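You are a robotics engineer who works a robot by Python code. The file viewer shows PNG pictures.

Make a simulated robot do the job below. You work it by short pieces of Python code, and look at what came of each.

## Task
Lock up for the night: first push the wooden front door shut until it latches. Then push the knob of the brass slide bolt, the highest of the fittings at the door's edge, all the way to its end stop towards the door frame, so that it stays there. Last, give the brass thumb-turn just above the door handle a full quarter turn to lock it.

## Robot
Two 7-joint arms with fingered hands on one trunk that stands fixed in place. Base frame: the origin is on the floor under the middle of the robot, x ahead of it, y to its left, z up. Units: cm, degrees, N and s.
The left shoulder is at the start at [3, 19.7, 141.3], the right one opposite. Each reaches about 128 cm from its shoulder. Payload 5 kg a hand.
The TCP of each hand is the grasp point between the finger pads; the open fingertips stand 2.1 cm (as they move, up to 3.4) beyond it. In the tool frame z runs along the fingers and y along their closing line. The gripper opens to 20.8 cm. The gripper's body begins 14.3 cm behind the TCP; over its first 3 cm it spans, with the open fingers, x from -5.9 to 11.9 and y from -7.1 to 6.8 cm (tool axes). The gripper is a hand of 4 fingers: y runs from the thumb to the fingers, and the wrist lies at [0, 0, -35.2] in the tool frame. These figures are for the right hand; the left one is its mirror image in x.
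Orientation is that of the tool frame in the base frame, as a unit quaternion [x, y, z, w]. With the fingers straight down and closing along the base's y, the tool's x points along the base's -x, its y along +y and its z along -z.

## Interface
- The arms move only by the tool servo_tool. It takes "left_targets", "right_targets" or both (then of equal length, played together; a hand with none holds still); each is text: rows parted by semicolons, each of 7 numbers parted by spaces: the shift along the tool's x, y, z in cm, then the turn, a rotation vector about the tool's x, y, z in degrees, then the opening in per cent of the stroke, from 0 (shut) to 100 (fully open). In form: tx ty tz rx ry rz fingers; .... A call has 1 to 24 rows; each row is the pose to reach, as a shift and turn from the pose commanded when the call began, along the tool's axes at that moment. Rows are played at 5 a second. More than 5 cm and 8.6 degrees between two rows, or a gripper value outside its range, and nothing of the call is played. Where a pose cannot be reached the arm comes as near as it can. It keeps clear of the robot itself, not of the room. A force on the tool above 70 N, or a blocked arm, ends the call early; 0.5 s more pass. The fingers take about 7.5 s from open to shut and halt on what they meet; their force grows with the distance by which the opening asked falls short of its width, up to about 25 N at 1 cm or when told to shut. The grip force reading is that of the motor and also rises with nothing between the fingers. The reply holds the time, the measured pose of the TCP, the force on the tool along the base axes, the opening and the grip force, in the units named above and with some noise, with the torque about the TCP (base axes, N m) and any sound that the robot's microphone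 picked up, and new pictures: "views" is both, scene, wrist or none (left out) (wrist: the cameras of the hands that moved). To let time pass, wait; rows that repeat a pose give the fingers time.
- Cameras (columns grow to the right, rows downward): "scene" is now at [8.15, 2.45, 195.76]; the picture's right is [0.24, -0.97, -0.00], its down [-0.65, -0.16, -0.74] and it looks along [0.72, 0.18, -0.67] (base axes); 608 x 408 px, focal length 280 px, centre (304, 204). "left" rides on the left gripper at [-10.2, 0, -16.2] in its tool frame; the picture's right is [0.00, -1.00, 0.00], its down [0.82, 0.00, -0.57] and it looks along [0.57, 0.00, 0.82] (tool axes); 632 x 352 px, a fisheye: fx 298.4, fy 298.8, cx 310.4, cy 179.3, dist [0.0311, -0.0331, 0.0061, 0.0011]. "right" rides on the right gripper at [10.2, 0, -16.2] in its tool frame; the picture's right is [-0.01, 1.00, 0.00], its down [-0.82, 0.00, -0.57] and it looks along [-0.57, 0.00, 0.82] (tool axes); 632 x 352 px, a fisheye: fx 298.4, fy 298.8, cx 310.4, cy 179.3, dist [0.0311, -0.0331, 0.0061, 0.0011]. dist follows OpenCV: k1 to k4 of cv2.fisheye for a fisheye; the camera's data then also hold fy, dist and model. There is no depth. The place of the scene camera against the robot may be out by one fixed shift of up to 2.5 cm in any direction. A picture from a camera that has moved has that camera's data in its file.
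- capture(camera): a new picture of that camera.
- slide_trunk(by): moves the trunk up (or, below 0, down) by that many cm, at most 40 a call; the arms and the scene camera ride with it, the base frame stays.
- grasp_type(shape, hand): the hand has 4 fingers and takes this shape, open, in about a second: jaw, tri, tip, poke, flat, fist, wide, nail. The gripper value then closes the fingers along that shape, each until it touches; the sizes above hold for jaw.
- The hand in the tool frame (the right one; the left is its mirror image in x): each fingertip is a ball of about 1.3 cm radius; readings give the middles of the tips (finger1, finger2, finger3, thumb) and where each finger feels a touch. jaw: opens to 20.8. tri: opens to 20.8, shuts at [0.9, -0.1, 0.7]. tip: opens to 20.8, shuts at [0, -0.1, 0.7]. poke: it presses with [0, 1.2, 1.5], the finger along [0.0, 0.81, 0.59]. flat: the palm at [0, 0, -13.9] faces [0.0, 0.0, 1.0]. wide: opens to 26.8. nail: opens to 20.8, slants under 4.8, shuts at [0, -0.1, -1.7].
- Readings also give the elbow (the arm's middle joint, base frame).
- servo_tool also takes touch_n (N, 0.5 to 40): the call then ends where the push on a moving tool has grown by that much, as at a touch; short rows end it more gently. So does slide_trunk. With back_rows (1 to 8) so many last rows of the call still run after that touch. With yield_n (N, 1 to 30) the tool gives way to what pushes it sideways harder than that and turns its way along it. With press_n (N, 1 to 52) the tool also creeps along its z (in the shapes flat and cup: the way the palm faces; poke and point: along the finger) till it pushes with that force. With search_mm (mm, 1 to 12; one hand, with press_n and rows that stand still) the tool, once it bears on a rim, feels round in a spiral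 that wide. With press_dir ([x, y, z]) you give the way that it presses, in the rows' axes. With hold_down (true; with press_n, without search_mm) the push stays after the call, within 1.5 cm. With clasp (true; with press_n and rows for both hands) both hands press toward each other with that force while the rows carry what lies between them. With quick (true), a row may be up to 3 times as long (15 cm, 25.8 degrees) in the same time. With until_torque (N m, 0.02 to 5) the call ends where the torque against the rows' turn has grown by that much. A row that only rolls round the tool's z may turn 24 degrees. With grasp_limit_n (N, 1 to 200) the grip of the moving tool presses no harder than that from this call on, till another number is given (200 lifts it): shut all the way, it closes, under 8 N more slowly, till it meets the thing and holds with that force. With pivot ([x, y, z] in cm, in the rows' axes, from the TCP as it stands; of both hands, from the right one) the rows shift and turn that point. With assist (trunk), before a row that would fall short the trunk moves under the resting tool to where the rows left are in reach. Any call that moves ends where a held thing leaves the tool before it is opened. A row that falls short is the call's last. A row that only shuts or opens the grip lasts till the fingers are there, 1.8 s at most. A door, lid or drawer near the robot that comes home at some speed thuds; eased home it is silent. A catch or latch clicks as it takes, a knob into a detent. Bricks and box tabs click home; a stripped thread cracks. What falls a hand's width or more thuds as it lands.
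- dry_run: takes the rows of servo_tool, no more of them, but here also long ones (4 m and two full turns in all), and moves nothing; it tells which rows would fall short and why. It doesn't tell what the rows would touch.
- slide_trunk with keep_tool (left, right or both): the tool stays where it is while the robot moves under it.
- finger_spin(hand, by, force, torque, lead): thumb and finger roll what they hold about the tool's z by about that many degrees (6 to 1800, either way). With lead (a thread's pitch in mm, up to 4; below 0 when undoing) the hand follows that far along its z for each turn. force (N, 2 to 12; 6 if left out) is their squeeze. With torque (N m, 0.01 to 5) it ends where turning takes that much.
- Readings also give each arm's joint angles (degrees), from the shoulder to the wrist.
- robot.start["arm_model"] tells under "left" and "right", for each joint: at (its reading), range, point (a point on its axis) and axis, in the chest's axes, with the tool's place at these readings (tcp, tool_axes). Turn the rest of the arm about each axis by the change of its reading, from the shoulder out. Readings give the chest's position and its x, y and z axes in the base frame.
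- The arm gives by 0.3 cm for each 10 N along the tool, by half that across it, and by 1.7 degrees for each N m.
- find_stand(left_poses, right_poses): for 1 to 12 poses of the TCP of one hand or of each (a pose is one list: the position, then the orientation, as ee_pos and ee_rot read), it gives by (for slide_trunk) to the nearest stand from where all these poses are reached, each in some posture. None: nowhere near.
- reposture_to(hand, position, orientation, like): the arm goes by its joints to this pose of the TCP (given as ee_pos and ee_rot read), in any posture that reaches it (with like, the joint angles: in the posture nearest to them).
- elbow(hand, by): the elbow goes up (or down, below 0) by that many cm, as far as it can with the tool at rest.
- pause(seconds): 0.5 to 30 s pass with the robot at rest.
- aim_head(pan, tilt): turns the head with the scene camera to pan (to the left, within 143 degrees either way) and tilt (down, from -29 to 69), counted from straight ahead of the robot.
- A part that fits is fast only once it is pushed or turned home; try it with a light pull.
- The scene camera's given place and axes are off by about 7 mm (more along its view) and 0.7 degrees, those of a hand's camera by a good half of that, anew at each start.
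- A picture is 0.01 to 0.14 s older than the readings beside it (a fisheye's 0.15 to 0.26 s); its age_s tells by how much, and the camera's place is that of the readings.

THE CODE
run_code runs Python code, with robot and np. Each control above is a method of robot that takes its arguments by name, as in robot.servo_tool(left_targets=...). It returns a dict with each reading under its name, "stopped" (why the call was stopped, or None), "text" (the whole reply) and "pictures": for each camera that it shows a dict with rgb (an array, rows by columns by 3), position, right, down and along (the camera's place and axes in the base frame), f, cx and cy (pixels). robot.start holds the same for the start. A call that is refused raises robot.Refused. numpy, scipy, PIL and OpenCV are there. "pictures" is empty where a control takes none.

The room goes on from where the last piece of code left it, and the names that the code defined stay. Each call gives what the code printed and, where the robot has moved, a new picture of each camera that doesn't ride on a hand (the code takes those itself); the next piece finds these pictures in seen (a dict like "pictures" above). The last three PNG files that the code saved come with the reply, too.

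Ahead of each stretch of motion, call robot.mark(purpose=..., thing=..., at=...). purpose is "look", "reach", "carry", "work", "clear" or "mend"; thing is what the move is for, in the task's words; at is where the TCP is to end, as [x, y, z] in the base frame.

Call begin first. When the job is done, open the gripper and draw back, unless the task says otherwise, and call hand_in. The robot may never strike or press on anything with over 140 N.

Request:
begin()

```text
The code runs in /workdir/runs/start0.
t: 0.0
left_ee_pos: [64.0, 12.9, 149.98]
left_ee_rot: [0.0, 1.0, 0.0, -0.001]
left_ft_force: [0.9, -0.4, -0.8]
left_ft_torque: [-0.02, -0.01, 0.0]
left_finger_gap: 20.77
left_finger_force: 0.1
left_shape: jaw
left_fingertips: [[-3.63, 11.66, 0.8], [0.05, 11.68, 0.8], [3.7, 11.66, 0.75], [0.01, -12.01, 0.61]]
left_joint angles: [-24.9, 19.6, -7.2, 81.7, -16.7, 85.3, 110.3]
left_elbow: [21.4, 26.97, 184.95]
right_ee_pos: [54.13, -36.53, 146.03]
right_ee_rot: [0.0, 1.0, 0.0, 0.0]
right_ft_force: [-0.1, -0.4, 0.8]
right_ft_torque: [-0.04, 0.01, 0.0]
right_finger_gap: 20.77
right_finger_force: 0.1
right_shape: jaw
right_fingertips: [[3.68, 11.6, 0.92], [-0.01, 11.6, 0.87], [-3.7, 11.59, 0.81], [0.03, -11.91, 0.6]]
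right_joint angles: [12.9, 2.6, 11.2, 98.1, -20.9, 79.4, -87.8]
right_elbow: [9.53, -36.64, 185.71]
trunk travel left (down, up): [-26.5, 22.5]
chest position: [0.41, 0.08, 141.11]
chest axes: [[1.0, -0.0002, -0.0031], [0.0002, 1.0, 0.0007], [0.0031, -0.0007, 1.0]]
head pan, tilt: [13.8, 41.9]
at 0 s; pictures: scene
```

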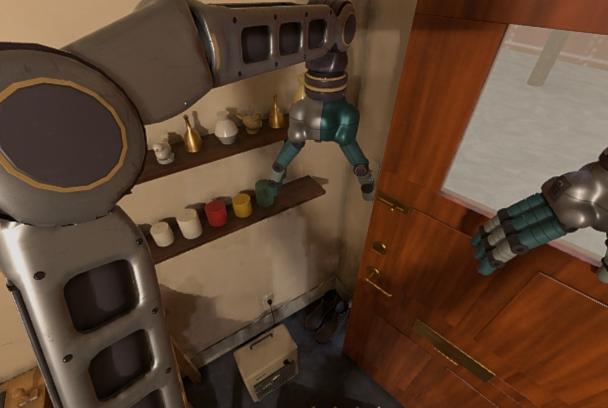

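```python
from PIL import Image
print(robot.start.keys())
print(robot.start['text'] if 'text' in robot.start else '')
print(robot.start['arm_model'])
p=robot.start['pictures']['scene']
print({k:v for k,v in p.items() if k!='rgb'})
def save(p,name,s=2,box=None):
    im=Image.fromarray(np.asarray(p['rgb']).astype(np.uint8))
    if box: im=im.crop(box)
    im=im.resize((int(im.width*s),int(im.height*s)),Image.LANCZOS); im.save(name)
save(p,'s0.png',2.5)
L=robot.capture(camera='left'); R=robot.capture(camera='right')
save(L['pictures']['left'],'l0.png',2); save(R['pictures']['right'],'r0.png',2)
print({k:v for k,v in L['pictures']['left'].items() if k!='rgb'})
```

```text
dict_keys(['stopped', 'text', 't', 'left_ee_pos', 'left_ee_rot', 'left_ft_force', 'left_ft_torque', 'left_finger_gap', 'left_finger_force', 'left_shape', 'left_fingertips', 'left_joint angles', 'left_elbow', 'right_ee_pos', 'right_ee_rot', 'right_ft_force', 'right_ft_torque', 'right_finger_gap', 'right_finger_force', 'right_shape', 'right_fingertips', 'right_joint angles', 'right_elbow', 'trunk travel left (down, up)', 'chest position', 'chest axes', 'head pan, tilt', 'pictures', 'arm_model'])
t: 0.0
left_ee_pos: [64.0, 12.9, 149.98]
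left_ee_rot: [0.0, 1.0, 0.0, -0.001]
left_ft_force: [0.9, -0.4, -0.8]
left_ft_torque: [-0.02, -0.01, 0.0]
left_finger_gap: 20.77
left_finger_force: 0.1
left_shape: jaw
left_fingertips: [[-3.63, 11.66, 0.8], [0.05, 11.68, 0.8], [3.7, 11.66, 0.75], [0.01, -12.01, 0.61]]
left_joint angles: [-24.9, 19.6, -7.2, 81.7, -16.7, 85.3, 110.3]
left_elbow: [21.4, 26.97, 184.95]
right_ee_pos: [54.13, -36.53, 146.03]
right_ee_rot: [0.0, 1.0, 0.0, 0.0]
right_ft_force: [-0.1, -0.4, 0.8]
right_ft_torque: [-0.04, 0.01, 0.0]
right_finger_gap: 20.77
right_finger_force: 0.1
right_shape: jaw
right_fingertips: [[3.68, 11.6, 0.92], [-0.01, 11.6, 0.87], [-3.7, 11.59, 0.81], [0.03, -11.91, 0.6]]
right_joint angles: [12.9, 2.6, 11.2, 98.1, -20.9, 79.4, -87.8]
right_elbow: [9.53, -36.64, 185.71]
trunk travel left (down, up): [-26.5, 22.5]
chest position: [0.41, 0.08, 141.11]
chest axes: [[1.0, -0.0002, -0.0031], [0.0002, 1.0, 0.0007], [0.0031, -0.0007, 1.0]]
head pan, tilt: [13.8, 41.9]
{'left': {'at': [-24.94, 19.6, -7.22, 81.73, -16.71, 85.28, 110.3], 'range': [[-129.0, 129.0], [-84.0, 118.0], [-147.0, 147.0], [2.0, 147.0], [-164.0, 164.0], [-115.0, 115.0], [-172.0, 172.0]], 'point': [[2.61, 13.67, -16.55], [2.56, 19.78, 0.17], [6.88, 22.52, 13.58], [20.85, 27.28, 43.94], [34.79, 23.44, 46.97], [62.87, 13.05, 44.66], [62.91, 13.04, 37.66]], 'axis': [[-0.0029, 0.3435, 0.9392], [0.4227, 0.8516, -0.3102], [-0.3013, -0.1907, -0.9343], [0.3118, 0.9062, -0.2856], [-0.9351, 0.346, 0.0769], [0.3471, 0.9378, 0.0012], [-0.0054, 0.0007, 1.0]], 'slides': [False, False, False, False, False, False, False], 'tcp': [63.06, 13.02, 9.45], 'tool_axes': [[-1.0, 0.0001, -0.0054], [0.0001, 1.0, -0.0007], [0.0054, -0.0007, -1.0]]}, 'right': {'at': [12.89, 2.6, 11.2, 98.07, -20.91, 79.35, -87.81], 'range': [[-129.0, 129.0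], [-84.0, 118.0], [-147.0, 147.0], [2.0, 147.0], [-164.0, 164.0], [-115.0, 115.0], [-172.0, 172.0]], 'point': [[2.61, -13.5, -16.53], [2.56, -19.6, 0.19], [3.15, -24.64, 13.62], [8.84, -36.46, 44.73], [23.51, -37.44, 46.15], [53.03, -36.32, 40.76], [53.07, -36.33, 33.76]], 'axis': [[0.0029, 0.3423, -0.9396], [0.2221, 0.9159, 0.3344], [0.0414, -0.3515, 0.9353], [0.0286, 0.9361, 0.3505], [0.983, 0.0373, -0.1796], [-0.038, 0.9993, -0.0007], [0.0053, -0.0005, -1.0]], 'slides': [False, False, False, False, False, False, False], 'tcp': [53.22, -36.34, 5.54], 'tool_axes': [[-1.0, 0.0002, -0.0053], [0.0002, 1.0, -0.0005], [0.0053, -0.0005, -1.0]]}}
{'position': array([  8.15,   2.45, 195.76]), 'right': array([ 0.239 , -0.971 , -0.0014]), 'down': array([-0.6505, -0.159 , -0.7427]), 'along': array([ 0.7209,  0.1784, -0.6697]), 'f': 279.8, 'cx': 304.0, 'cy': 204.0, 'age_s': 0.029}
{'position': array([ 74.33,  12.92, 166.37]), 'right': array([ 0.0047, -1.    , -0.0017]), 'down': array([-0.8197, -0.0048,  0.5728]), 'along': array([-0.5728, -0.0013, -0.8197]), 'f': 298.4, 'cx': 310.4, 'cy': 179.3, 'fy': 298.8, 'dist': array([ 0.0311, -0.0331,  0.0061,  0.0011]), 'model': 'fisheye', 'age_s': 0.237}
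at 0 s; pictures: s0.png, l0.png, r0.png
```

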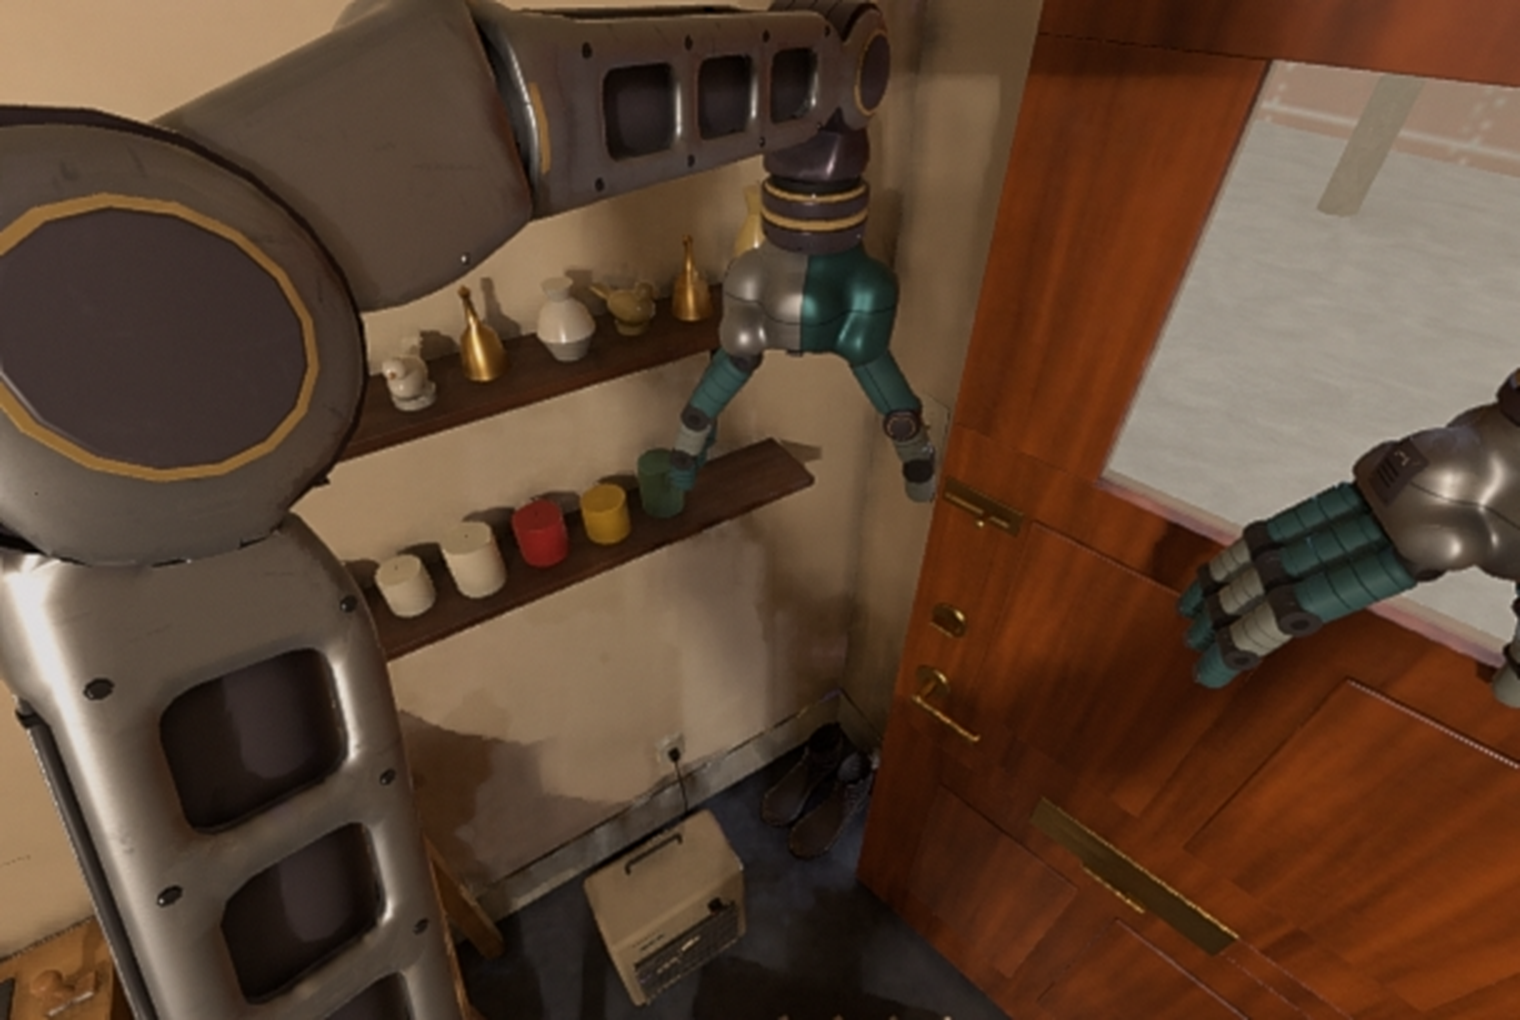

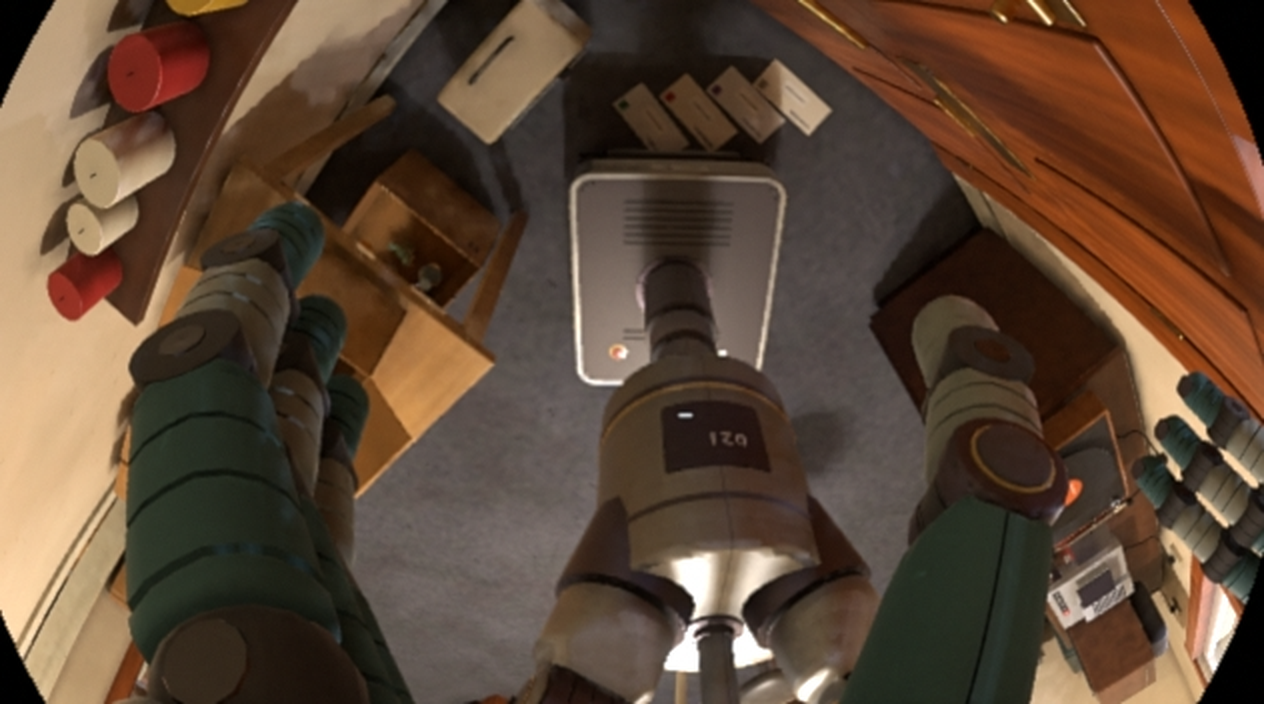

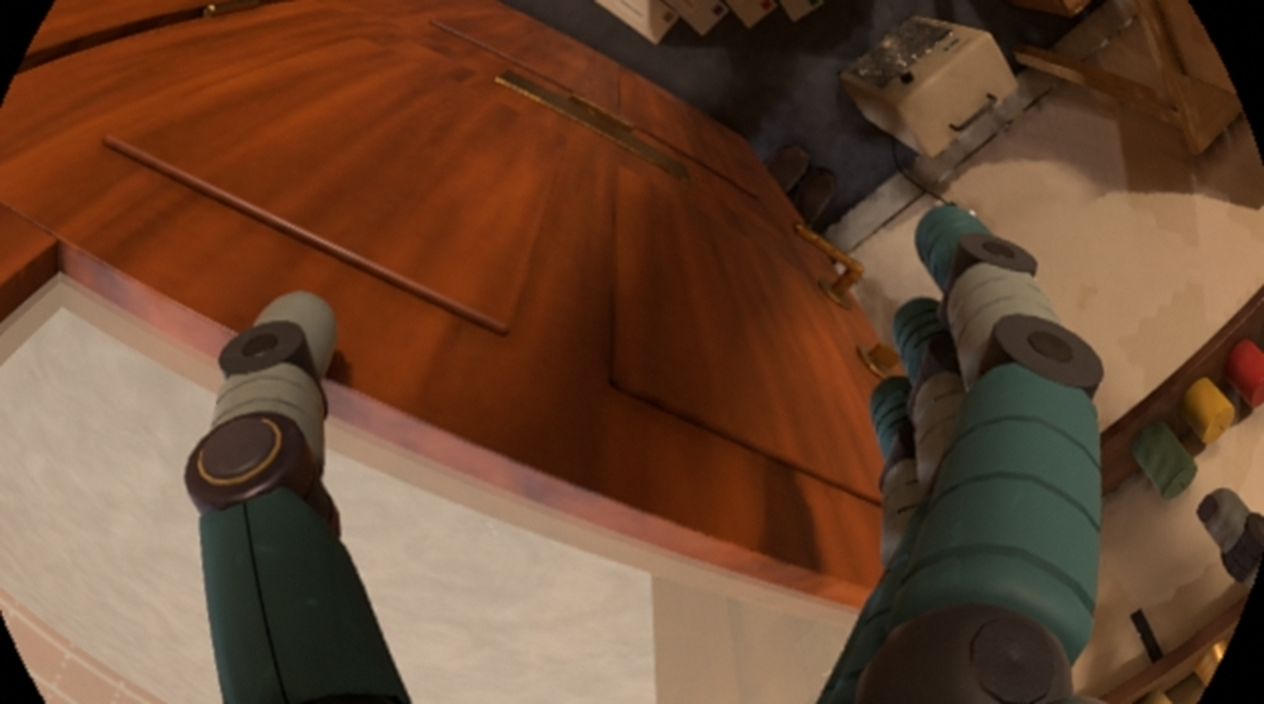

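```python
import cv2
from scipy.spatial.transform import Rotation as Rot
np.set_printoptions(precision=2,suppress=True)
def ray(p,u,v):
    if p.get('model')=='fisheye':
        K=np.array([[p['f'],0,p['cx']],[0,p['fy'],p['cy']],[0,0,1.]])
        xd=(u-p['cx'])/p['f']; yd=(v-p['cy'])/p['fy']; td=np.hypot(xd,yd)
        k=p['dist']; th=td
        for _ in range(30):
            f=th*(1+k[0]*th**2+k[1]*th**4+k[2]*th**6+k[3]*th**8)-td
            d=1+3*k[0]*th**2+5*k[1]*th**4+7*k[2]*th**6+9*k[3]*th**8
            th-=f/d
        s=np.sin(th)/max(td,1e-9); c=np.array([xd*s,yd*s,np.cos(th)])
    else:
        c=np.array([(u-p['cx'])/p['f'],(v-p['cy'])/p['f'],1.])
    d=c[0]*p['right']+c[1]*p['down']+c[2]*p['along']
    return np.array(p['position'],float), d/np.linalg.norm(d)
def proj(p,X):
    d=np.array(X,float)-p['position']; c=np.array([d@p['right'],d@p['down'],d@p['along']])
    if p.get('model')=='fisheye':
        r=np.hypot(c[0],c[1]); th=np.arctan2(r,c[2]); k=p['dist']
        td=th*(1+k[0]*th**2+k[1]*th**4+k[2]*th**6+k[3]*th**8)
        return np.array([p['cx']+p['f']*td*c[0]/r,p['cy']+p['fy']*td*c[1]/r])
    return np.array([p['cx']+p['f']*c[0]/c[2],p['cy']+p['f']*c[1]/c[2]])
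def hit(p,u,v,P0,n):
    o,d=ray(p,u,v); n=np.array(n,float); return o+d*((np.array(P0)-o)@n)/(d@n)
def tri(*rs):
    A=np.zeros((3,3));b=np.zeros(3)
    for o,d in rs:
        M=np.eye(3)-np.outer(d,d);A+=M;b+=M@o
    X=np.linalg.solve(A,b)
    return X,[round(float(np.linalg.norm(np.cross(X-o,d))),2) for o,d in rs]
S0=p; L0=L['pictures']['left']; R0=R['pictures']['right']
Z=[0,0,1]
for uv in [(343,351),(404,407)]: print(hit(S0,*uv,[0,0,1],Z))
print('wall/floor', hit(S0,500/2.5,925/2.5,[0,0,0],Z),hit(S0,835/2.5,725/2.5,[0,0,0],Z))
for uv in [(750/2,0),(950/2,178/2),(985/2,228/2)]: print('L',hit(L0,*uv,[0,0,1],Z))
for uv in [(500/2,0),(745/2,137/2)]: print('R',hit(R0,*uv,[0,0,1],Z))
save(S0,'a.png',8,(350,180,430,310))
save(L0,'b.png',5,(380,0,632,120))
save(R0,'c.png',6,(370,80,490,210))
```

```text
[83.93 -4.99  1.  ]
[ 62.01 -43.3    1.  ]
wall/floor [51.57 80.94  0.  ] [127.29   7.99   0.  ]
L [ 73.55 -20.69   1.  ]
L [ 27.9  -89.55   1.  ]
L [  12.28 -107.95    1.  ]
R [ 44.52 -67.17   1.  ]
R [82.5  -2.43  1.  ]
at 0 s; pictures: a.png, b.png, c.png
```

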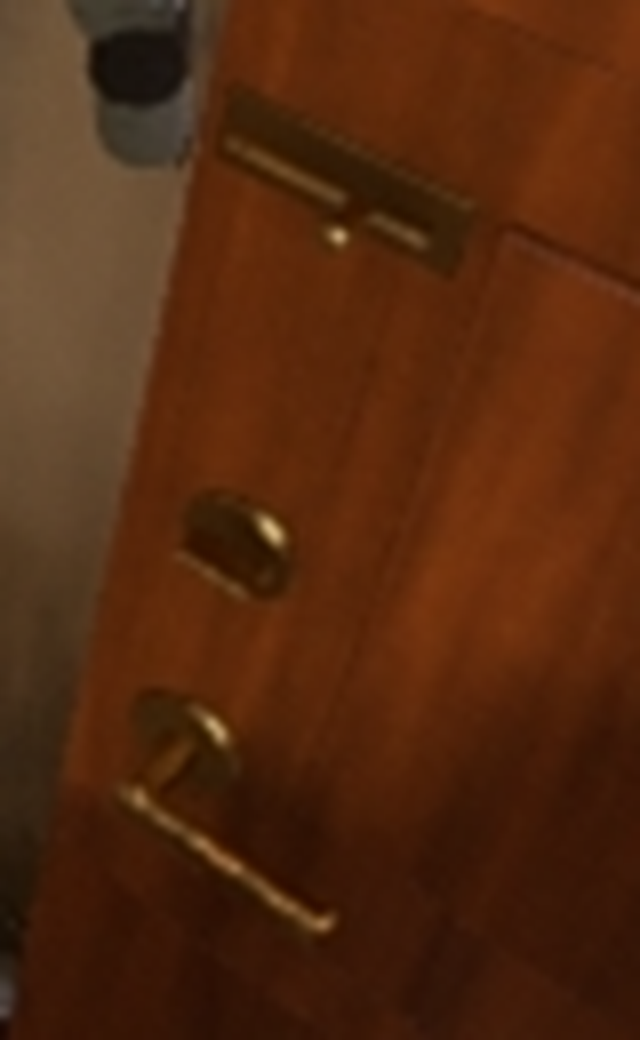

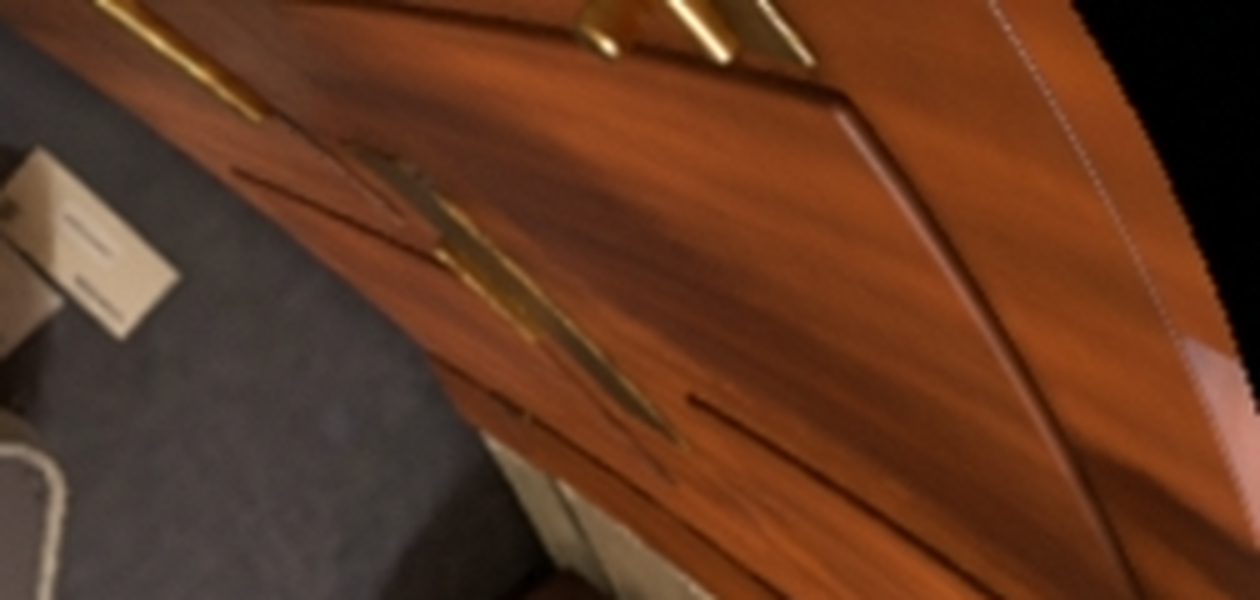

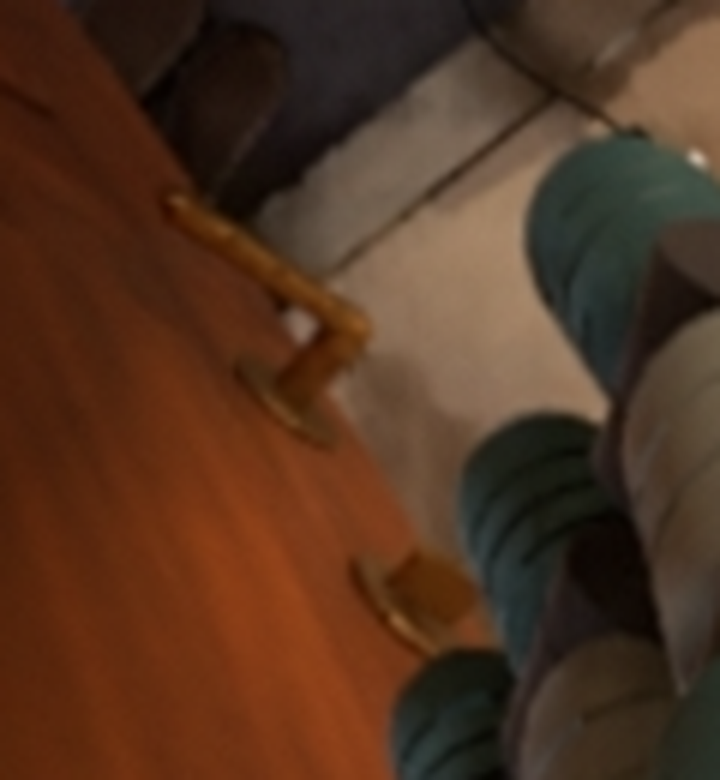

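```python
def sA(u,v): return ray(S0,350+u/8-0.5+0.5,180+v/8)
def lB(u,v): return ray(L0,380+u/5,v/5)
def rC(u,v): return ray(R0,370+u/6,80+v/6)
print('knob',tri(sA(337,232),lB(603,35)))
print('panel corner',tri(sA(508,228),lB(838,100),ray(R0,613/2,385/2)))
print('handle end',tri(sA(330,922),lB(265,113),rC(172,200)))
print('handle elbow',tri(sA(130,793),rC(360,332)))
print('handle rose',tri(sA(185,742),rC(285,398)))
print('thumb rose',tri(sA(240,540),rC(400,605)))
print('plate top right',tri(sA(476,207),lB(815,65)))
robot.mark(purpose='look',thing='front door',at=[64,12.9,150])
r=robot.aim_head(pan=-18,tilt=38)
S1=r['pictures']['scene']; print(r['text'])
save(S1,'s1.png',2.5)
```

```text
knob (array([ 76.06,  -8.3 , 136.  ]), [0.73, 0.73])
panel corner (array([ 78.49, -26.44, 126.2 ]), [12.21, 2.61, 12.12])
handle end (array([ 70.27, -15.71,  97.85]), [0.81, 0.61, 0.34])
handle elbow (array([75.38, -6.57, 98.21]), [0.02, 0.02])
handle rose (array([79.02, -9.15, 97.91]), [0.26, 0.26])
thumb rose (array([ 79.57,  -9.2 , 112.97]), [0.57, 0.57])
plate top right (array([ 76.85, -13.25, 137.66]), [0.63, 0.63])
t: 1.4
left_ee_pos: [63.8, 12.88, 150.08]
left_ee_rot: [0.0, 1.0, 0.001, -0.001]
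left_ft_force: [-0.8, 0.0, -0.3]
left_ft_torque: [0.01, 0.01, 0.02]
left_finger_gap: 20.77
left_finger_force: 0.1
left_shape: jaw
left_fingertips: [[-3.63, 11.66, 0.8], [0.05, 11.68, 0.8], [3.7, 11.66, 0.75], [0.01, -12.01, 0.61]]
left_joint angles: [-25.0, 19.6, -7.2, 81.7, -16.7, 85.4, 110.3]
left_elbow: [21.77, 27.56, 185.15]
right_ee_pos: [54.16, -36.56, 146.05]
right_ee_rot: [0.0, 1.0, 0.001, 0.0]
right_ft_force: [-0.7, 0.1, -1.0]
right_ft_torque: [0.01, 0.0, -0.02]
right_finger_gap: 20.77
right_finger_force: 0.0
right_shape: jaw
right_fingertips: [[3.68, 11.6, 0.92], [-0.01, 11.6, 0.87], [-3.7, 11.59, 0.81], [0.03, -11.91, 0.6]]
right_joint angles: [12.9, 2.7, 11.2, 97.9, -20.9, 79.5, -87.9]
right_elbow: [9.5, -36.6, 185.63]
trunk travel left (down, up): [-26.5, 22.5]
chest position: [0.4, 0.08, 141.11]
chest axes: [[1.0, 0.0, -0.0031], [0.0, 1.0, 0.0007], [0.0031, -0.0007, 1.0]]
head pan, tilt: [-18.1, 37.9]
at 1 s; pictures: scene, s1.png
```

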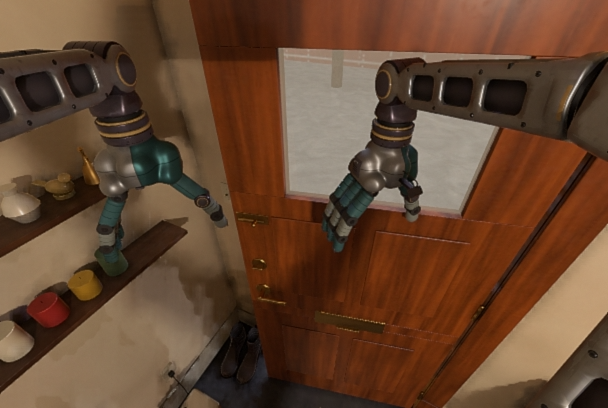

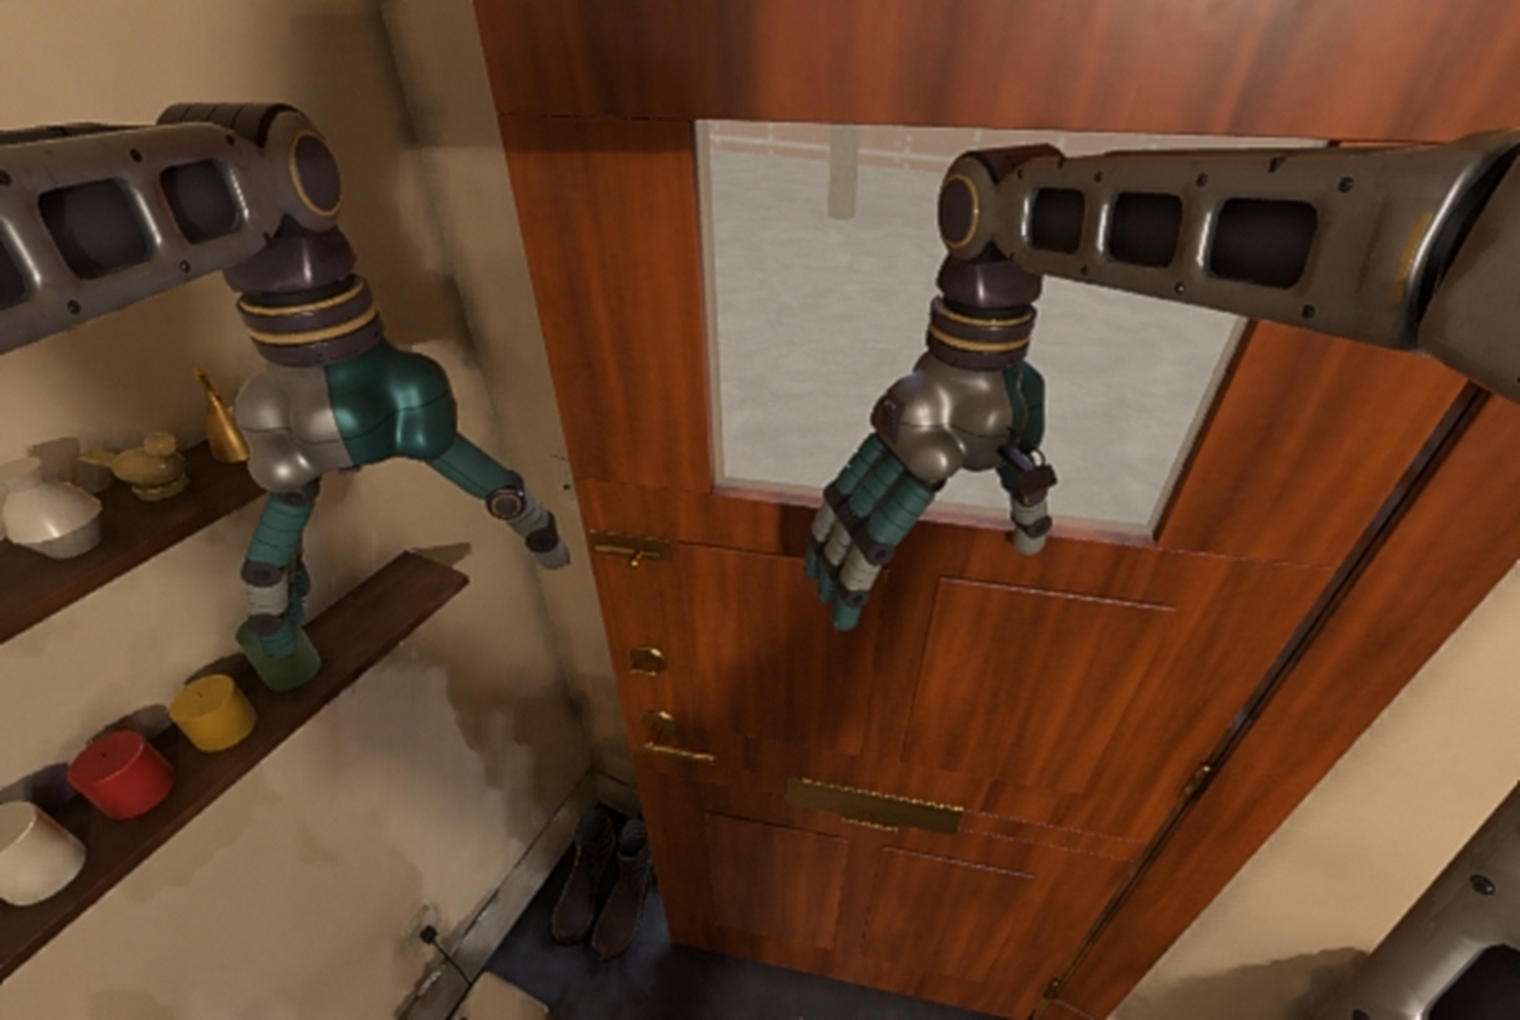

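```python
print({k:v for k,v in S1.items() if k!='rgb'})
def s1(u,v): return ray(S1,u/2.5,v/2.5)
print('hinge',tri(s1(1198,778),ray(R0,232/2,8/2),ray(L0,1182/2,337/2)))
print('knob',tri(s1(633,560),lB(603,35)))
print('handle end',tri(s1(712,757),lB(265,113),rC(172,200)))
print('win corner R',tri(s1(1156,545),ray(R0,60/2,240/2)))
print('panel R bead left',tri(s1(943,578),ray(R0,508/2,330/2)))
print('panel R bead right',tri(s1(1175,609),ray(R0,106/2,141/2)))
print('floor',[hit(S1,u/2.5,v/2.5,[0,0,1],Z) for u,v in [(672,943),(1000,1015)]])
print('corner',[hit(S1,u/2.5,v/2.5,[0,0,0],Z) for u,v in [(598,800),(487,972),(640,820)]])
print('wall L0',[hit(L0,u/2,v/2,[0,0,0],Z) for u,v in [(953,178),(985,228)]])
print('wall R0',[hit(R0,u/2,v/2,[0,0,0],Z) for u,v in [(825,232),(900,175),(1080,20)]])
```

```text
{'position': array([  8.31,  -3.64, 196.51]), 'right': array([-0.31, -0.95,  0.  ]), 'down': array([-0.59,  0.19, -0.79]), 'along': array([ 0.75, -0.24, -0.62]), 'f': 279.8, 'cx': 304.0, 'cy': 204.0, 'age_s': 0.028}
hinge (array([ 39.91, -74.37, 110.45]), [1.28, 1.77, 0.99])
knob (array([ 76.11,  -8.29, 135.95]), [0.72, 0.72])
handle end (array([ 70.27, -15.57,  97.4 ]), [0.45, 0.31, 0.19])
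win corner R (array([ 50.35, -63.33, 144.47]), [1.06, 1.06])
panel R bead left (array([ 56.91, -41.32, 141.38]), [0.15, 0.15])
panel R bead right (array([ 47.19, -66.25, 136.75]), [1.0, 1.0])
floor [array([83.27, -4.75,  1.  ]), array([ 44.17, -74.95,   1.  ])]
corner [array([128.32,   7.84,   0.  ]), array([91.47, 40.1 ,  0.  ]), array([118.32,  -2.92,  -0.  ])]
wall L0 [array([ 27.75, -91.29,   0.  ]), array([  11.91, -108.69,    0.  ])]
wall R0 [array([110.73,  25.09,   0.  ]), array([90.93, 46.57,  0.  ]), array([ 30.98, 105.11,   0.  ])]
at 1 s; pictures: none, as the robot has not moved
```

```python
from scipy.optimize import least_squares
AM=robot.start['arm_model']['left']
def fk(q,chest=np.array([0.4,0.08,141.11]),full=False):
    Rm=np.eye(3);t=np.zeros(3);pts=[]
    for i in range(7):
        a=np.array(AM['axis'][i]);pt=np.array(AM['point'][i])
        pts.append(Rm@pt+t+chest)
        Ri=Rot.from_rotvec(a/np.linalg.norm(a)*np.radians(q[i]-AM['at'][i])).as_matrix()
        t=t+Rm@(pt-Ri@pt);Rm=Rm@Ri
    P=Rm@np.array(AM['tcp'])+t+chest; T=Rm@np.array(AM['tool_axes']).T
    return (P,T,pts) if full else (P,T)
rg=np.array(AM['range'])
def ik(P,T,q0,w=0.002):
    def f(q):
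        p_,T_=fk(q)
        return np.r_[p_-P,Rot.from_matrix(T_@T.T).as_rotvec()*50,(q-q0)*w]
    s=least_squares(f,np.clip(q0,rg[:,0]+1,rg[:,1]-1),bounds=(rg[:,0],rg[:,1]))
    return s.x,np.linalg.norm(s.fun[:6])
H=np.array([42.5,-76.0,0])
def dframe(a):
    a=np.radians(a); return np.array([np.cos(a),np.sin(a),0]),np.array([np.sin(a),-np.cos(a),0])
def dpt(a,s,out,z):
    u,n=dframe(a); return H+s*u-out*n+np.array([0,0,z])
def tool(a,roll=0,pitch=0):
    u,n=dframe(a); T=np.c_[[0,0,-1],u,n]
    return T@Rot.from_euler('y',pitch,degrees=True).as_matrix()@Rot.from_euler('z',roll,degrees=True).as_matrix()
print(np.linalg.det(tool(45)))
last=r
def cur(): return np.array(last['left_ee_pos'],float),Rot.from_quat(last['left_ee_rot']).as_matrix()
def rows(poses,g,base=None):
    P0,T0=base if base is not None else cur(); out=[]
    for i,(P,T) in enumerate(poses):
        d=T0.T@(P-P0); rv=np.degrees(Rot.from_matrix(T0.T@T).as_rotvec())
        gi=g[i] if hasattr(g,'__len__') else g
        out.append(' '.join('%.3f'%x for x in [*d,*rv,gi]))
    return '; '.join(out)
def interp(A,B,n,ease=False):
    rv=Rot.from_matrix(A[1].T@B[1]).as_rotvec(); o=[]
    for i in range(1,n+1):
        f=i/n
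        if ease: f=0.5*f+0.5*(3*f*f-2*f**3)
        o.append((A[0]+(B[0]-A[0])*f,A[1]@Rot.from_rotvec(rv*f).as_matrix()))
    return o
q=np.array(last['left_joint angles'])
print(fk(q))
A=cur()
seq=[(dpt(60.7,62,12,130),tool(53)),(dpt(45,62,1,130),tool(45)),(dpt(45,74,4,136),tool(45)),(dpt(45,76,3,113),tool(45))]
for B in seq:
    for P,T in interp(A,B,8):
        q,e=ik(P,T,q)
        pts=fk(q,full=True)[2]
        print(P,q.round(0),round(e,2),'elbow',pts[3].round(0),'wrist',pts[5].round(0))
    A=B;print()
print(robot.dry_run(left_targets=rows(seq,100))['text'])
```

```text
1.0
(array([ 63.39,  13.04, 150.61]), array([[-1.,  0.,  0.],
       [ 0.,  1., -0.],
       [-0., -0., -1.]]))
[ 63.62   9.26 147.57] [-27.  13.  -6.  95. -19.  68. 112.] 0.0 elbow [ 17.  29. 186.] wrist [ 57.  12. 182.]
[ 63.44   5.65 145.06] [-28.   8.  -5. 109. -23.  50. 115.] 0.0 elbow [ 13.  31. 187.] wrist [ 51.  11. 178.]
[ 63.27   2.03 142.55] [-29.   5.  -5. 121. -31.  31. 122.] 0.0 elbow [ 10.  33. 187.] wrist [ 45.  10. 172.]
[ 63.09  -1.59 140.04] [-34.   5. -10. 132. -65.  13. 153.] 0.0 elbow [ 10.  32. 187.] wrist [ 41.   9. 165.]
[ 62.91  -5.21 137.53] [-88.  22. -71. 141. -29. -21. 121.] 0.0 elbow [  8.  17. 189.] wrist [ 37.   9. 157.]
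[ 62.73  -8.82 135.02] [-79.  36. -63. 147. -22. -50. 118.] 0.0 elbow [ 12.   6. 186.] wrist [ 35.   8. 148.]
[ 62.55 -12.44 132.51] [-70.  52. -54. 147. -13. -77. 117.] 0.98 elbow [ 19.  -4. 179.] wrist [ 35.   6. 139.]
[ 62.38 -16.06 130.  ] [-64.  66. -45. 145.  -3. -99. 114.] 0.0 elbow [ 25. -11. 170.] wrist [ 34.   5. 130.]

[ 65.28 -17.98 130.  ] [-63.  66. -46. 140.  -5. -95. 115.] 0.0 elbow [ 26. -11. 170.] wrist [ 38.   4. 130.]
[ 68.19 -19.91 130.  ] [-63.  67. -46. 135.  -6. -92. 115.] 0.0 elbow [ 26. -11. 170.] wrist [ 41.   2. 130.]
[ 71.1  -21.83 130.  ] [-62.  67. -46. 130.  -7. -88. 116.] 0.0 elbow [ 27. -11. 169.] wrist [ 44.   1. 130.]
[ 74.01 -23.76 130.  ] [-61.  68. -47. 125.  -9. -85. 117.] 0.0 elbow [ 28. -11. 169.] wrist [ 47.  -1. 130.]
[ 76.91 -25.68 130.  ] [-59.  69. -47. 120. -10. -82. 118.] 0.0 elbow [ 29. -11. 168.] wrist [ 51.  -2. 130.]
[ 79.82 -27.6  130.  ] [-58.  71. -47. 114. -11. -79. 120.] 0.0 elbow [ 30. -11. 167.] wrist [ 54.  -4. 130.]
[ 82.73 -29.53 130.  ] [-56.  72. -47. 108. -13. -76. 121.] 0.0 elbow [ 31. -11. 165.] wrist [ 57.  -5. 130.]
[ 85.63 -31.45 130.  ] [-55.  74. -46. 102. -14. -73. 122.] 0.0 elbow [ 32. -11. 164.] wrist [ 61.  -7. 130.]

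[ 86.43 -30.13 130.75] [-54.  73. -47. 102. -16. -73. 123.] 0.0 elbow [ 33. -10. 164.] wrist [ 62.  -5. 131.]
[ 87.22 -28.8  131.5 ] [-53.  72. -48. 102. -17. -73. 124.] 0.0 elbow [ 33.  -9. 165.] wrist [ 62.  -4. 132.]
[ 88.02 -27.47 132.25] [-52.  71. -49. 102. -19. -73. 125.] 0.0 elbow [ 34.  -8. 165.] wrist [ 63.  -3. 132.]
[ 88.82 -26.15 133.  ] [-51.  71. -50. 101. -20. -73. 126.] 0.0 elbow [ 34.  -7. 165.] wrist [ 64.  -1. 133.]
[ 89.61 -24.82 133.75] [-50.  70. -50. 101. -22. -73. 127.] 0.0 elbow [ 35.  -7. 166.] wrist [ 65.   0. 134.]
[ 90.41 -23.5  134.5 ] [-49.  69. -51. 100. -23. -73. 128.] 0.0 elbow [ 35.  -6. 166.] wrist [ 66.   1. 135.]
[ 91.2  -22.17 135.25] [-49.  69. -52. 100. -25. -74. 129.] 0.0 elbow [ 36.  -5. 166.] wrist [ 66.   3. 135.]
[ 92.   -20.85 136.  ] [-48.  68. -53.  99. -26. -74. 130.] 0.0 elbow [ 36.  -4. 167.] wrist [ 67.   4. 136.]

[ 92.26 -20.76 133.12] [-46.  71. -52.  98. -25. -75. 129.] 0.0 elbow [ 37.  -4. 165.] wrist [ 67.   4. 133.]
[ 92.53 -20.67 130.25] [-45.  73. -51.  97. -23. -76. 128.] 0.0 elbow [ 38.  -5. 162.] wrist [ 68.   4. 130.]
[ 92.79 -20.58 127.38] [-43.  76. -50.  96. -22. -77. 127.] 0.0 elbow [ 40.  -5. 160.] wrist [ 68.   4. 127.]
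[ 93.06 -20.49 124.5 ] [-41.  78. -49.  94. -21. -78. 126.] 0.0 elbow [ 41.  -5. 158.] wrist [ 68.   4. 125.]
[ 93.32 -20.4  121.62] [-40.  81. -48.  92. -20. -79. 125.] 0.0 elbow [ 42.  -5. 156.] wrist [ 68.   4. 122.]
[ 93.59 -20.32 118.75] [-38.  83. -47.  90. -19. -80. 124.] 0.0 elbow [ 42.  -5. 153.] wrist [ 69.   5. 119.]
[ 93.85 -20.23 115.88] [-37.  86. -46.  88. -18. -80. 123.] 0.0 elbow [ 43.  -4. 151.] wrist [ 69.   5. 116.]
[ 94.12 -20.14 113.  ] [-35.  88. -46.  85. -17. -80. 123.] 0.0 elbow [ 44.  -4. 148.] wrist [ 69.   5. 113.]

left hand would fall short: row 1 (row 1: joint 4 at its end (1 is at the shoulder); short by 8.8 cm and 24.0 degrees; another posture of the arm reaches the last pose; with assist the robot looks for a place from which the rows are in reach)
left fingertips at the last pose, as now bent (base frame): [[103.1, -12.5, 116.9], [103.1, -12.5, 113.2], [103.1, -12.5, 109.5], [86.2, -29.1, 113.2]]
at 1 s; pictures: scene
```

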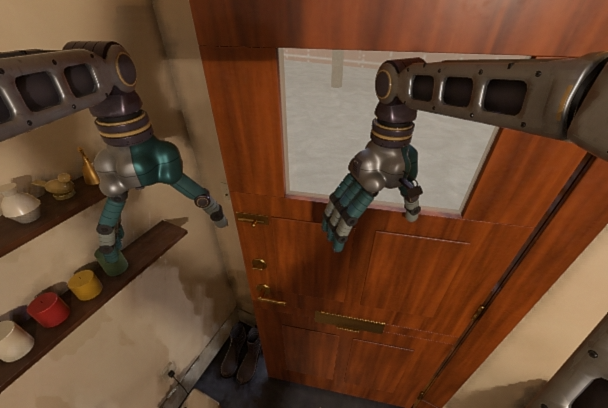

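```python
u0,n0=dframe(60.7)
def dcoord(a,X):
    u,n=dframe(a); d=np.array(X)-H; return np.array([d@u,-d@n,X[2]])
for nm,uv in dict(win_bl=(712,492),win_tl=(695,121),edge=(577,480),edge2=(499,115),plate_l=(590,533),plate_r=(672,541),rose=(648,660),hrose=(659,724)).items():
    print(nm,dcoord(60.7,hit(S1,uv[0]/2.5,uv[1]/2.5,H,n0)))
q0=np.array(last['left_joint angles'])
Ppre=dpt(60.7,75,7,151); Tpre=tool(53,0,10)
print(Ppre,Tpre)
for seed in [[-25,10,-5,125,20,-60,90],[-15,15,5,125,30,-60,80]]:
    q1,e=ik(Ppre,Tpre,np.array(seed,float)); print(q1,e)
    for f in np.linspace(0,1,9):
        P,T,pts=fk(q0+(q1-q0)*f,full=True); print(P,dcoord(60.7,P),'el',pts[3].round(0))
    q=q1;A=(Ppre,Tpre)
    for B in [(dpt(45,75,0,151),tool(45,0,10)),(dpt(45,72,4,136),tool(45)),(dpt(45,76,3,113),tool(45,90))]:
        for P,T in interp(A,B,8): q,e=ik(P,T,q)
        print('  ',q.round(0),round(e,2),fk(q,full=True)[2][3]);A=B
```

```text
win_bl [ 65.18  -0.   146.18]
win_tl [ 64.96  -0.   185.74]
edge [ 82.58  -0.   145.52]
edge2 [ 83.13  -0.   185.65]
plate_l [ 82.22  -0.   136.94]
plate_r [ 70.9    0.   137.44]
rose [ 76.71   0.   112.54]
hrose [76.47 -0.   96.26]
[ 73.1   -7.17 151.  ] [[-0.14  0.6   0.79]
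 [ 0.1   0.8  -0.59]
 [-0.98  0.   -0.17]]
[-18.33  12.42  -3.93 131.56 -29.98 -35.34  92.22] 0.0009282214814997337
[ 63.39  13.04 150.61] [ 87.88  25.35 150.61] el [ 21.  27. 185.]
[ 68.31  11.27 147.19] [ 88.74  20.2  147.19] el [ 21.  28. 185.]
[ 72.51   9.14 144.83] [ 88.94  15.5  144.83] el [ 20.  29. 185.]
[ 75.77   6.64 143.54] [ 88.35  11.43 143.54] el [ 20.  29. 185.]
[ 77.9    3.81 143.27] [ 86.92   8.18 143.27] el [ 19.  30. 185.]
[ 78.76   0.79 143.96] [ 84.71   5.96 143.96] el [ 18.  30. 186.]
[ 78.24  -2.23 145.54] [ 81.83   4.93 145.54] el [ 18.  31. 186.]
[ 76.34  -4.98 147.93] [ 78.5    5.25 147.93] el [ 17.  31. 186.]
[ 73.1   -7.17 151.  ] [ 75.   7. 151.] el [ 17.  32. 186.]
   [-12.  42.   9.  88. -55. -21. 114.] 0.0 [ 36.87  23.46 175.1 ]
   [-11.  52.   2. 101. -38. -52.  91.] 0.0 [ 42.29  21.21 168.81]
   [-21.  79. -25.  85. -32. -73.  16.] 0.0 [ 48.01   7.06 151.9 ]
[ -6.42  12.53   9.1  131.56 -27.5  -34.02  87.98] 0.0011918757105808156
[ 63.39  13.04 150.61] [ 87.88  25.35 150.61] el [ 21.  27. 185.]
[ 68.15  11.05 147.02] [ 88.46  20.23 147.02] el [ 21.  28. 185.]
[ 72.18   8.68 144.53] [ 88.37  15.56 144.53] el [ 20.  29. 185.]
[ 75.3    5.98 143.14] [ 87.55  11.52 143.14] el [ 20.  30. 185.]
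[ 77.35   3.06 142.84] [ 86.     8.3  142.84] el [ 20.  31. 185.]
[ 78.2    0.06 143.58] [ 83.8    6.09 143.58] el [ 19.  31. 185.]
[ 77.78  -2.8  145.26] [ 81.1    5.06 145.26] el [ 18.  32. 185.]
[ 76.06  -5.3  147.78] [ 78.08   5.33 147.78] el [ 18.  33. 185.]
[ 73.1   -7.17 151.  ] [ 75.   7. 151.] el [ 17.  33. 185.]
   [ -4.  43.  22.  88. -49. -15. 100.] 0.0 [ 38.44  27.27 172.8 ]
   [ -2.  53.  14. 101. -39. -47.  83.] 0.0 [ 43.43  26.08 166.39]
   [-14.  76. -14.  85. -38. -68.   9.] 0.0 [ 49.24  12.53 151.84]
at 1 s; pictures: none, as the robot has not moved
```

```python
Ppre=dpt(60.7,74,10,154); Tpre=tool(53,90,3)
q1,e=ik(Ppre,Tpre,np.array([-15,10,0,135,-20,-50,0.])); print(q1,e)
mn=99
for f in np.linspace(0,1,9):
    P,T,pts=fk(q0+(q1-q0)*f,full=True); print(dcoord(60.7,P),'el',pts[3].round(0)); mn=min(mn,dcoord(60.7,P)[1])
def show(r):
    global last; last=r
    for l in r['text'].split('\n'):
        if not l.startswith(('right_','chest axes','head')): print(l)
    print('stopped:',r['stopped'])
if e<0.1 and mn>5.5:
    robot.mark(purpose='reach',thing='front door',at=Ppre.tolist())
    show(robot.grasp_type(shape='fist',hand='left'))
    show(robot.reposture_to(hand='left',position=Ppre.tolist(),orientation=Rot.from_matrix(Tpre).as_quat().tolist(),like=q1.tolist()))
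    L1=robot.capture(camera='left')['pictures']['left']; save(L1,'l1.png',2.5)
```

```text
[-14.49   9.93  -0.25 136.94 -28.27 -44.64  -0.81] 0.0001256767792013299
[ 87.88  25.35 150.61] el [ 21.  27. 185.]
[ 88.6   19.96 147.01] el [ 21.  28. 185.]
[ 88.57  15.11 144.67] el [ 20.  29. 185.]
[ 87.7   11.05 143.57] el [ 19.  30. 185.]
[ 86.     8.01 143.68] el [ 18.  30. 186.]
[ 83.54   6.22 144.91] el [ 17.  31. 186.]
[ 80.54   5.87 147.14] el [ 17.  32. 186.]
[ 77.25   7.1  150.23] el [ 16.  32. 186.]
[ 74.  10. 154.] el [ 15.  33. 186.]
t: 3.0
left_ee_pos: [63.79, 12.87, 150.09]
left_ee_rot: [0.0, 1.0, -0.001, -0.001]
left_ft_force: [0.5, -0.4, 0.2]
left_ft_torque: [-0.03, 0.05, 0.03]
left_finger_gap: 0.0
left_finger_force: 0.1
left_shape: fist
left_fingertips: [[-3.69, -6.62, -15.19], [-0.02, 0.09, 1.29], [3.67, -6.83, -15.48], [0.09, -1.49, 0.01]]
left_joint angles: [-24.9, 19.5, -7.2, 81.8, -16.6, 85.3, 110.2]
left_elbow: [21.77, 27.56, 185.15]
trunk travel left (down, up): [-26.5, 22.5]
chest position: [0.39, 0.07, 141.11]
stopped: None
t: 8.5
left_ee_pos: [69.76, -6.63, 154.08]
left_ee_rot: [0.65, 0.326, 0.307, 0.615]
left_ft_force: [0.7, 0.2, -0.4]
left_ft_torque: [0.0, 0.05, 0.01]
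left_finger_gap: 0.0
left_finger_force: 0.1
left_shape: fist
left_fingertips: [[-3.69, -6.62, -15.19], [0.03, -0.79, 0.99], [3.67, -6.83, -15.48], [0.0, -2.47, -0.44]]
left_joint angles: [-16.0, 8.8, -1.6, 137.5, -28.0, -44.3, -0.5]
left_elbow: [14.25, 32.75, 186.3]
trunk travel left (down, up): [-26.5, 22.5]
chest position: [0.32, -0.12, 140.99]
stopped: None
at 8 s; pictures: scene, l1.png
```

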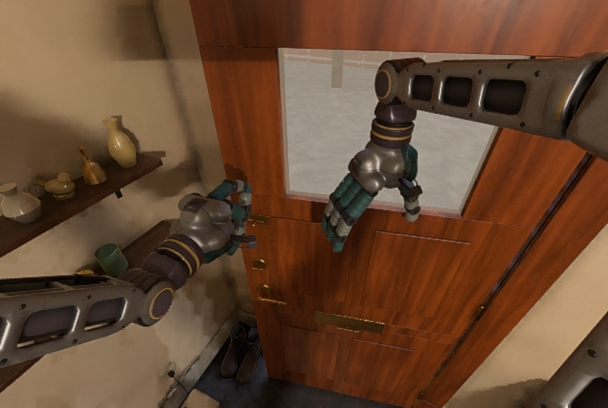

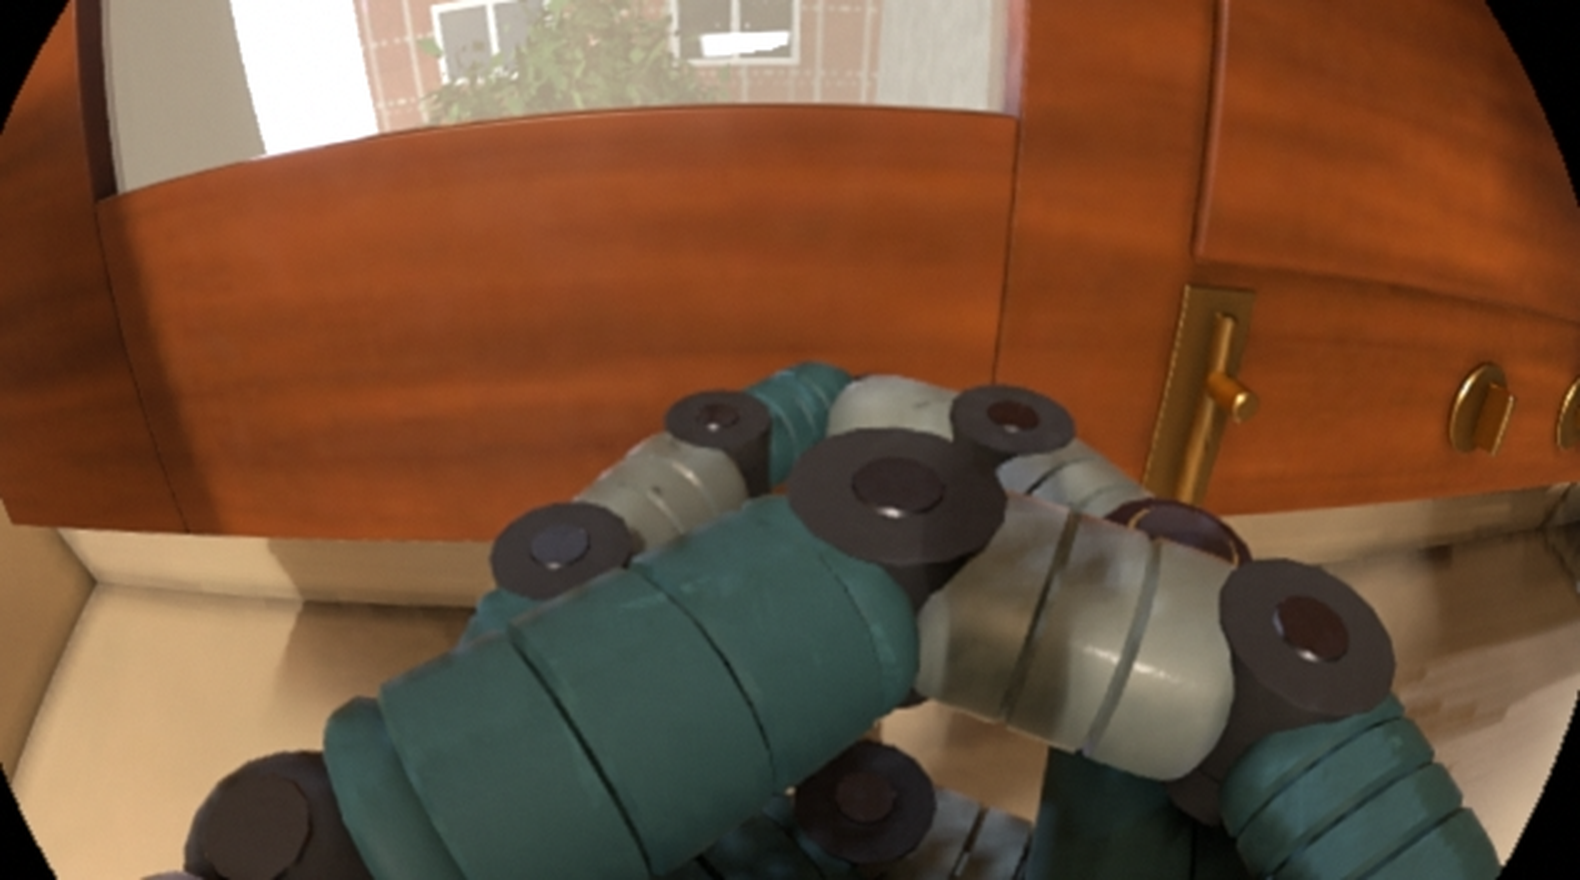

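```python
robot.mark(purpose='mend',thing='front door',at=Ppre.tolist())
show(robot.grasp_type(shape='poke',hand='left'))
L1=robot.capture(camera='left')['pictures']['left']; save(L1,'l1.png',2.5)
save(L1,'l1z.png',8,(450,90,632,220))
```

```text
t: 10.1
left_ee_pos: [69.77, -6.58, 154.1]
left_ee_rot: [0.648, 0.325, 0.307, 0.616]
left_ft_force: [-0.1, 0.5, 0.0]
left_ft_torque: [-0.02, 0.03, -0.03]
left_finger_gap: 0.0
left_finger_force: 0.0
left_shape: poke
left_fingertips: [[-3.69, 1.43, -4.79], [0.0, 2.28, -4.92], [3.65, 1.51, -4.78], [-0.03, -0.37, 0.31]]
left_joint angles: [-16.0, 8.8, -1.6, 137.6, -28.1, -44.4, -0.4]
left_elbow: [14.02, 32.82, 186.0]
trunk travel left (down, up): [-26.5, 22.5]
chest position: [0.34, -0.12, 140.99]
stopped: None
at 10 s; pictures: scene, l1.png, l1z.png
```

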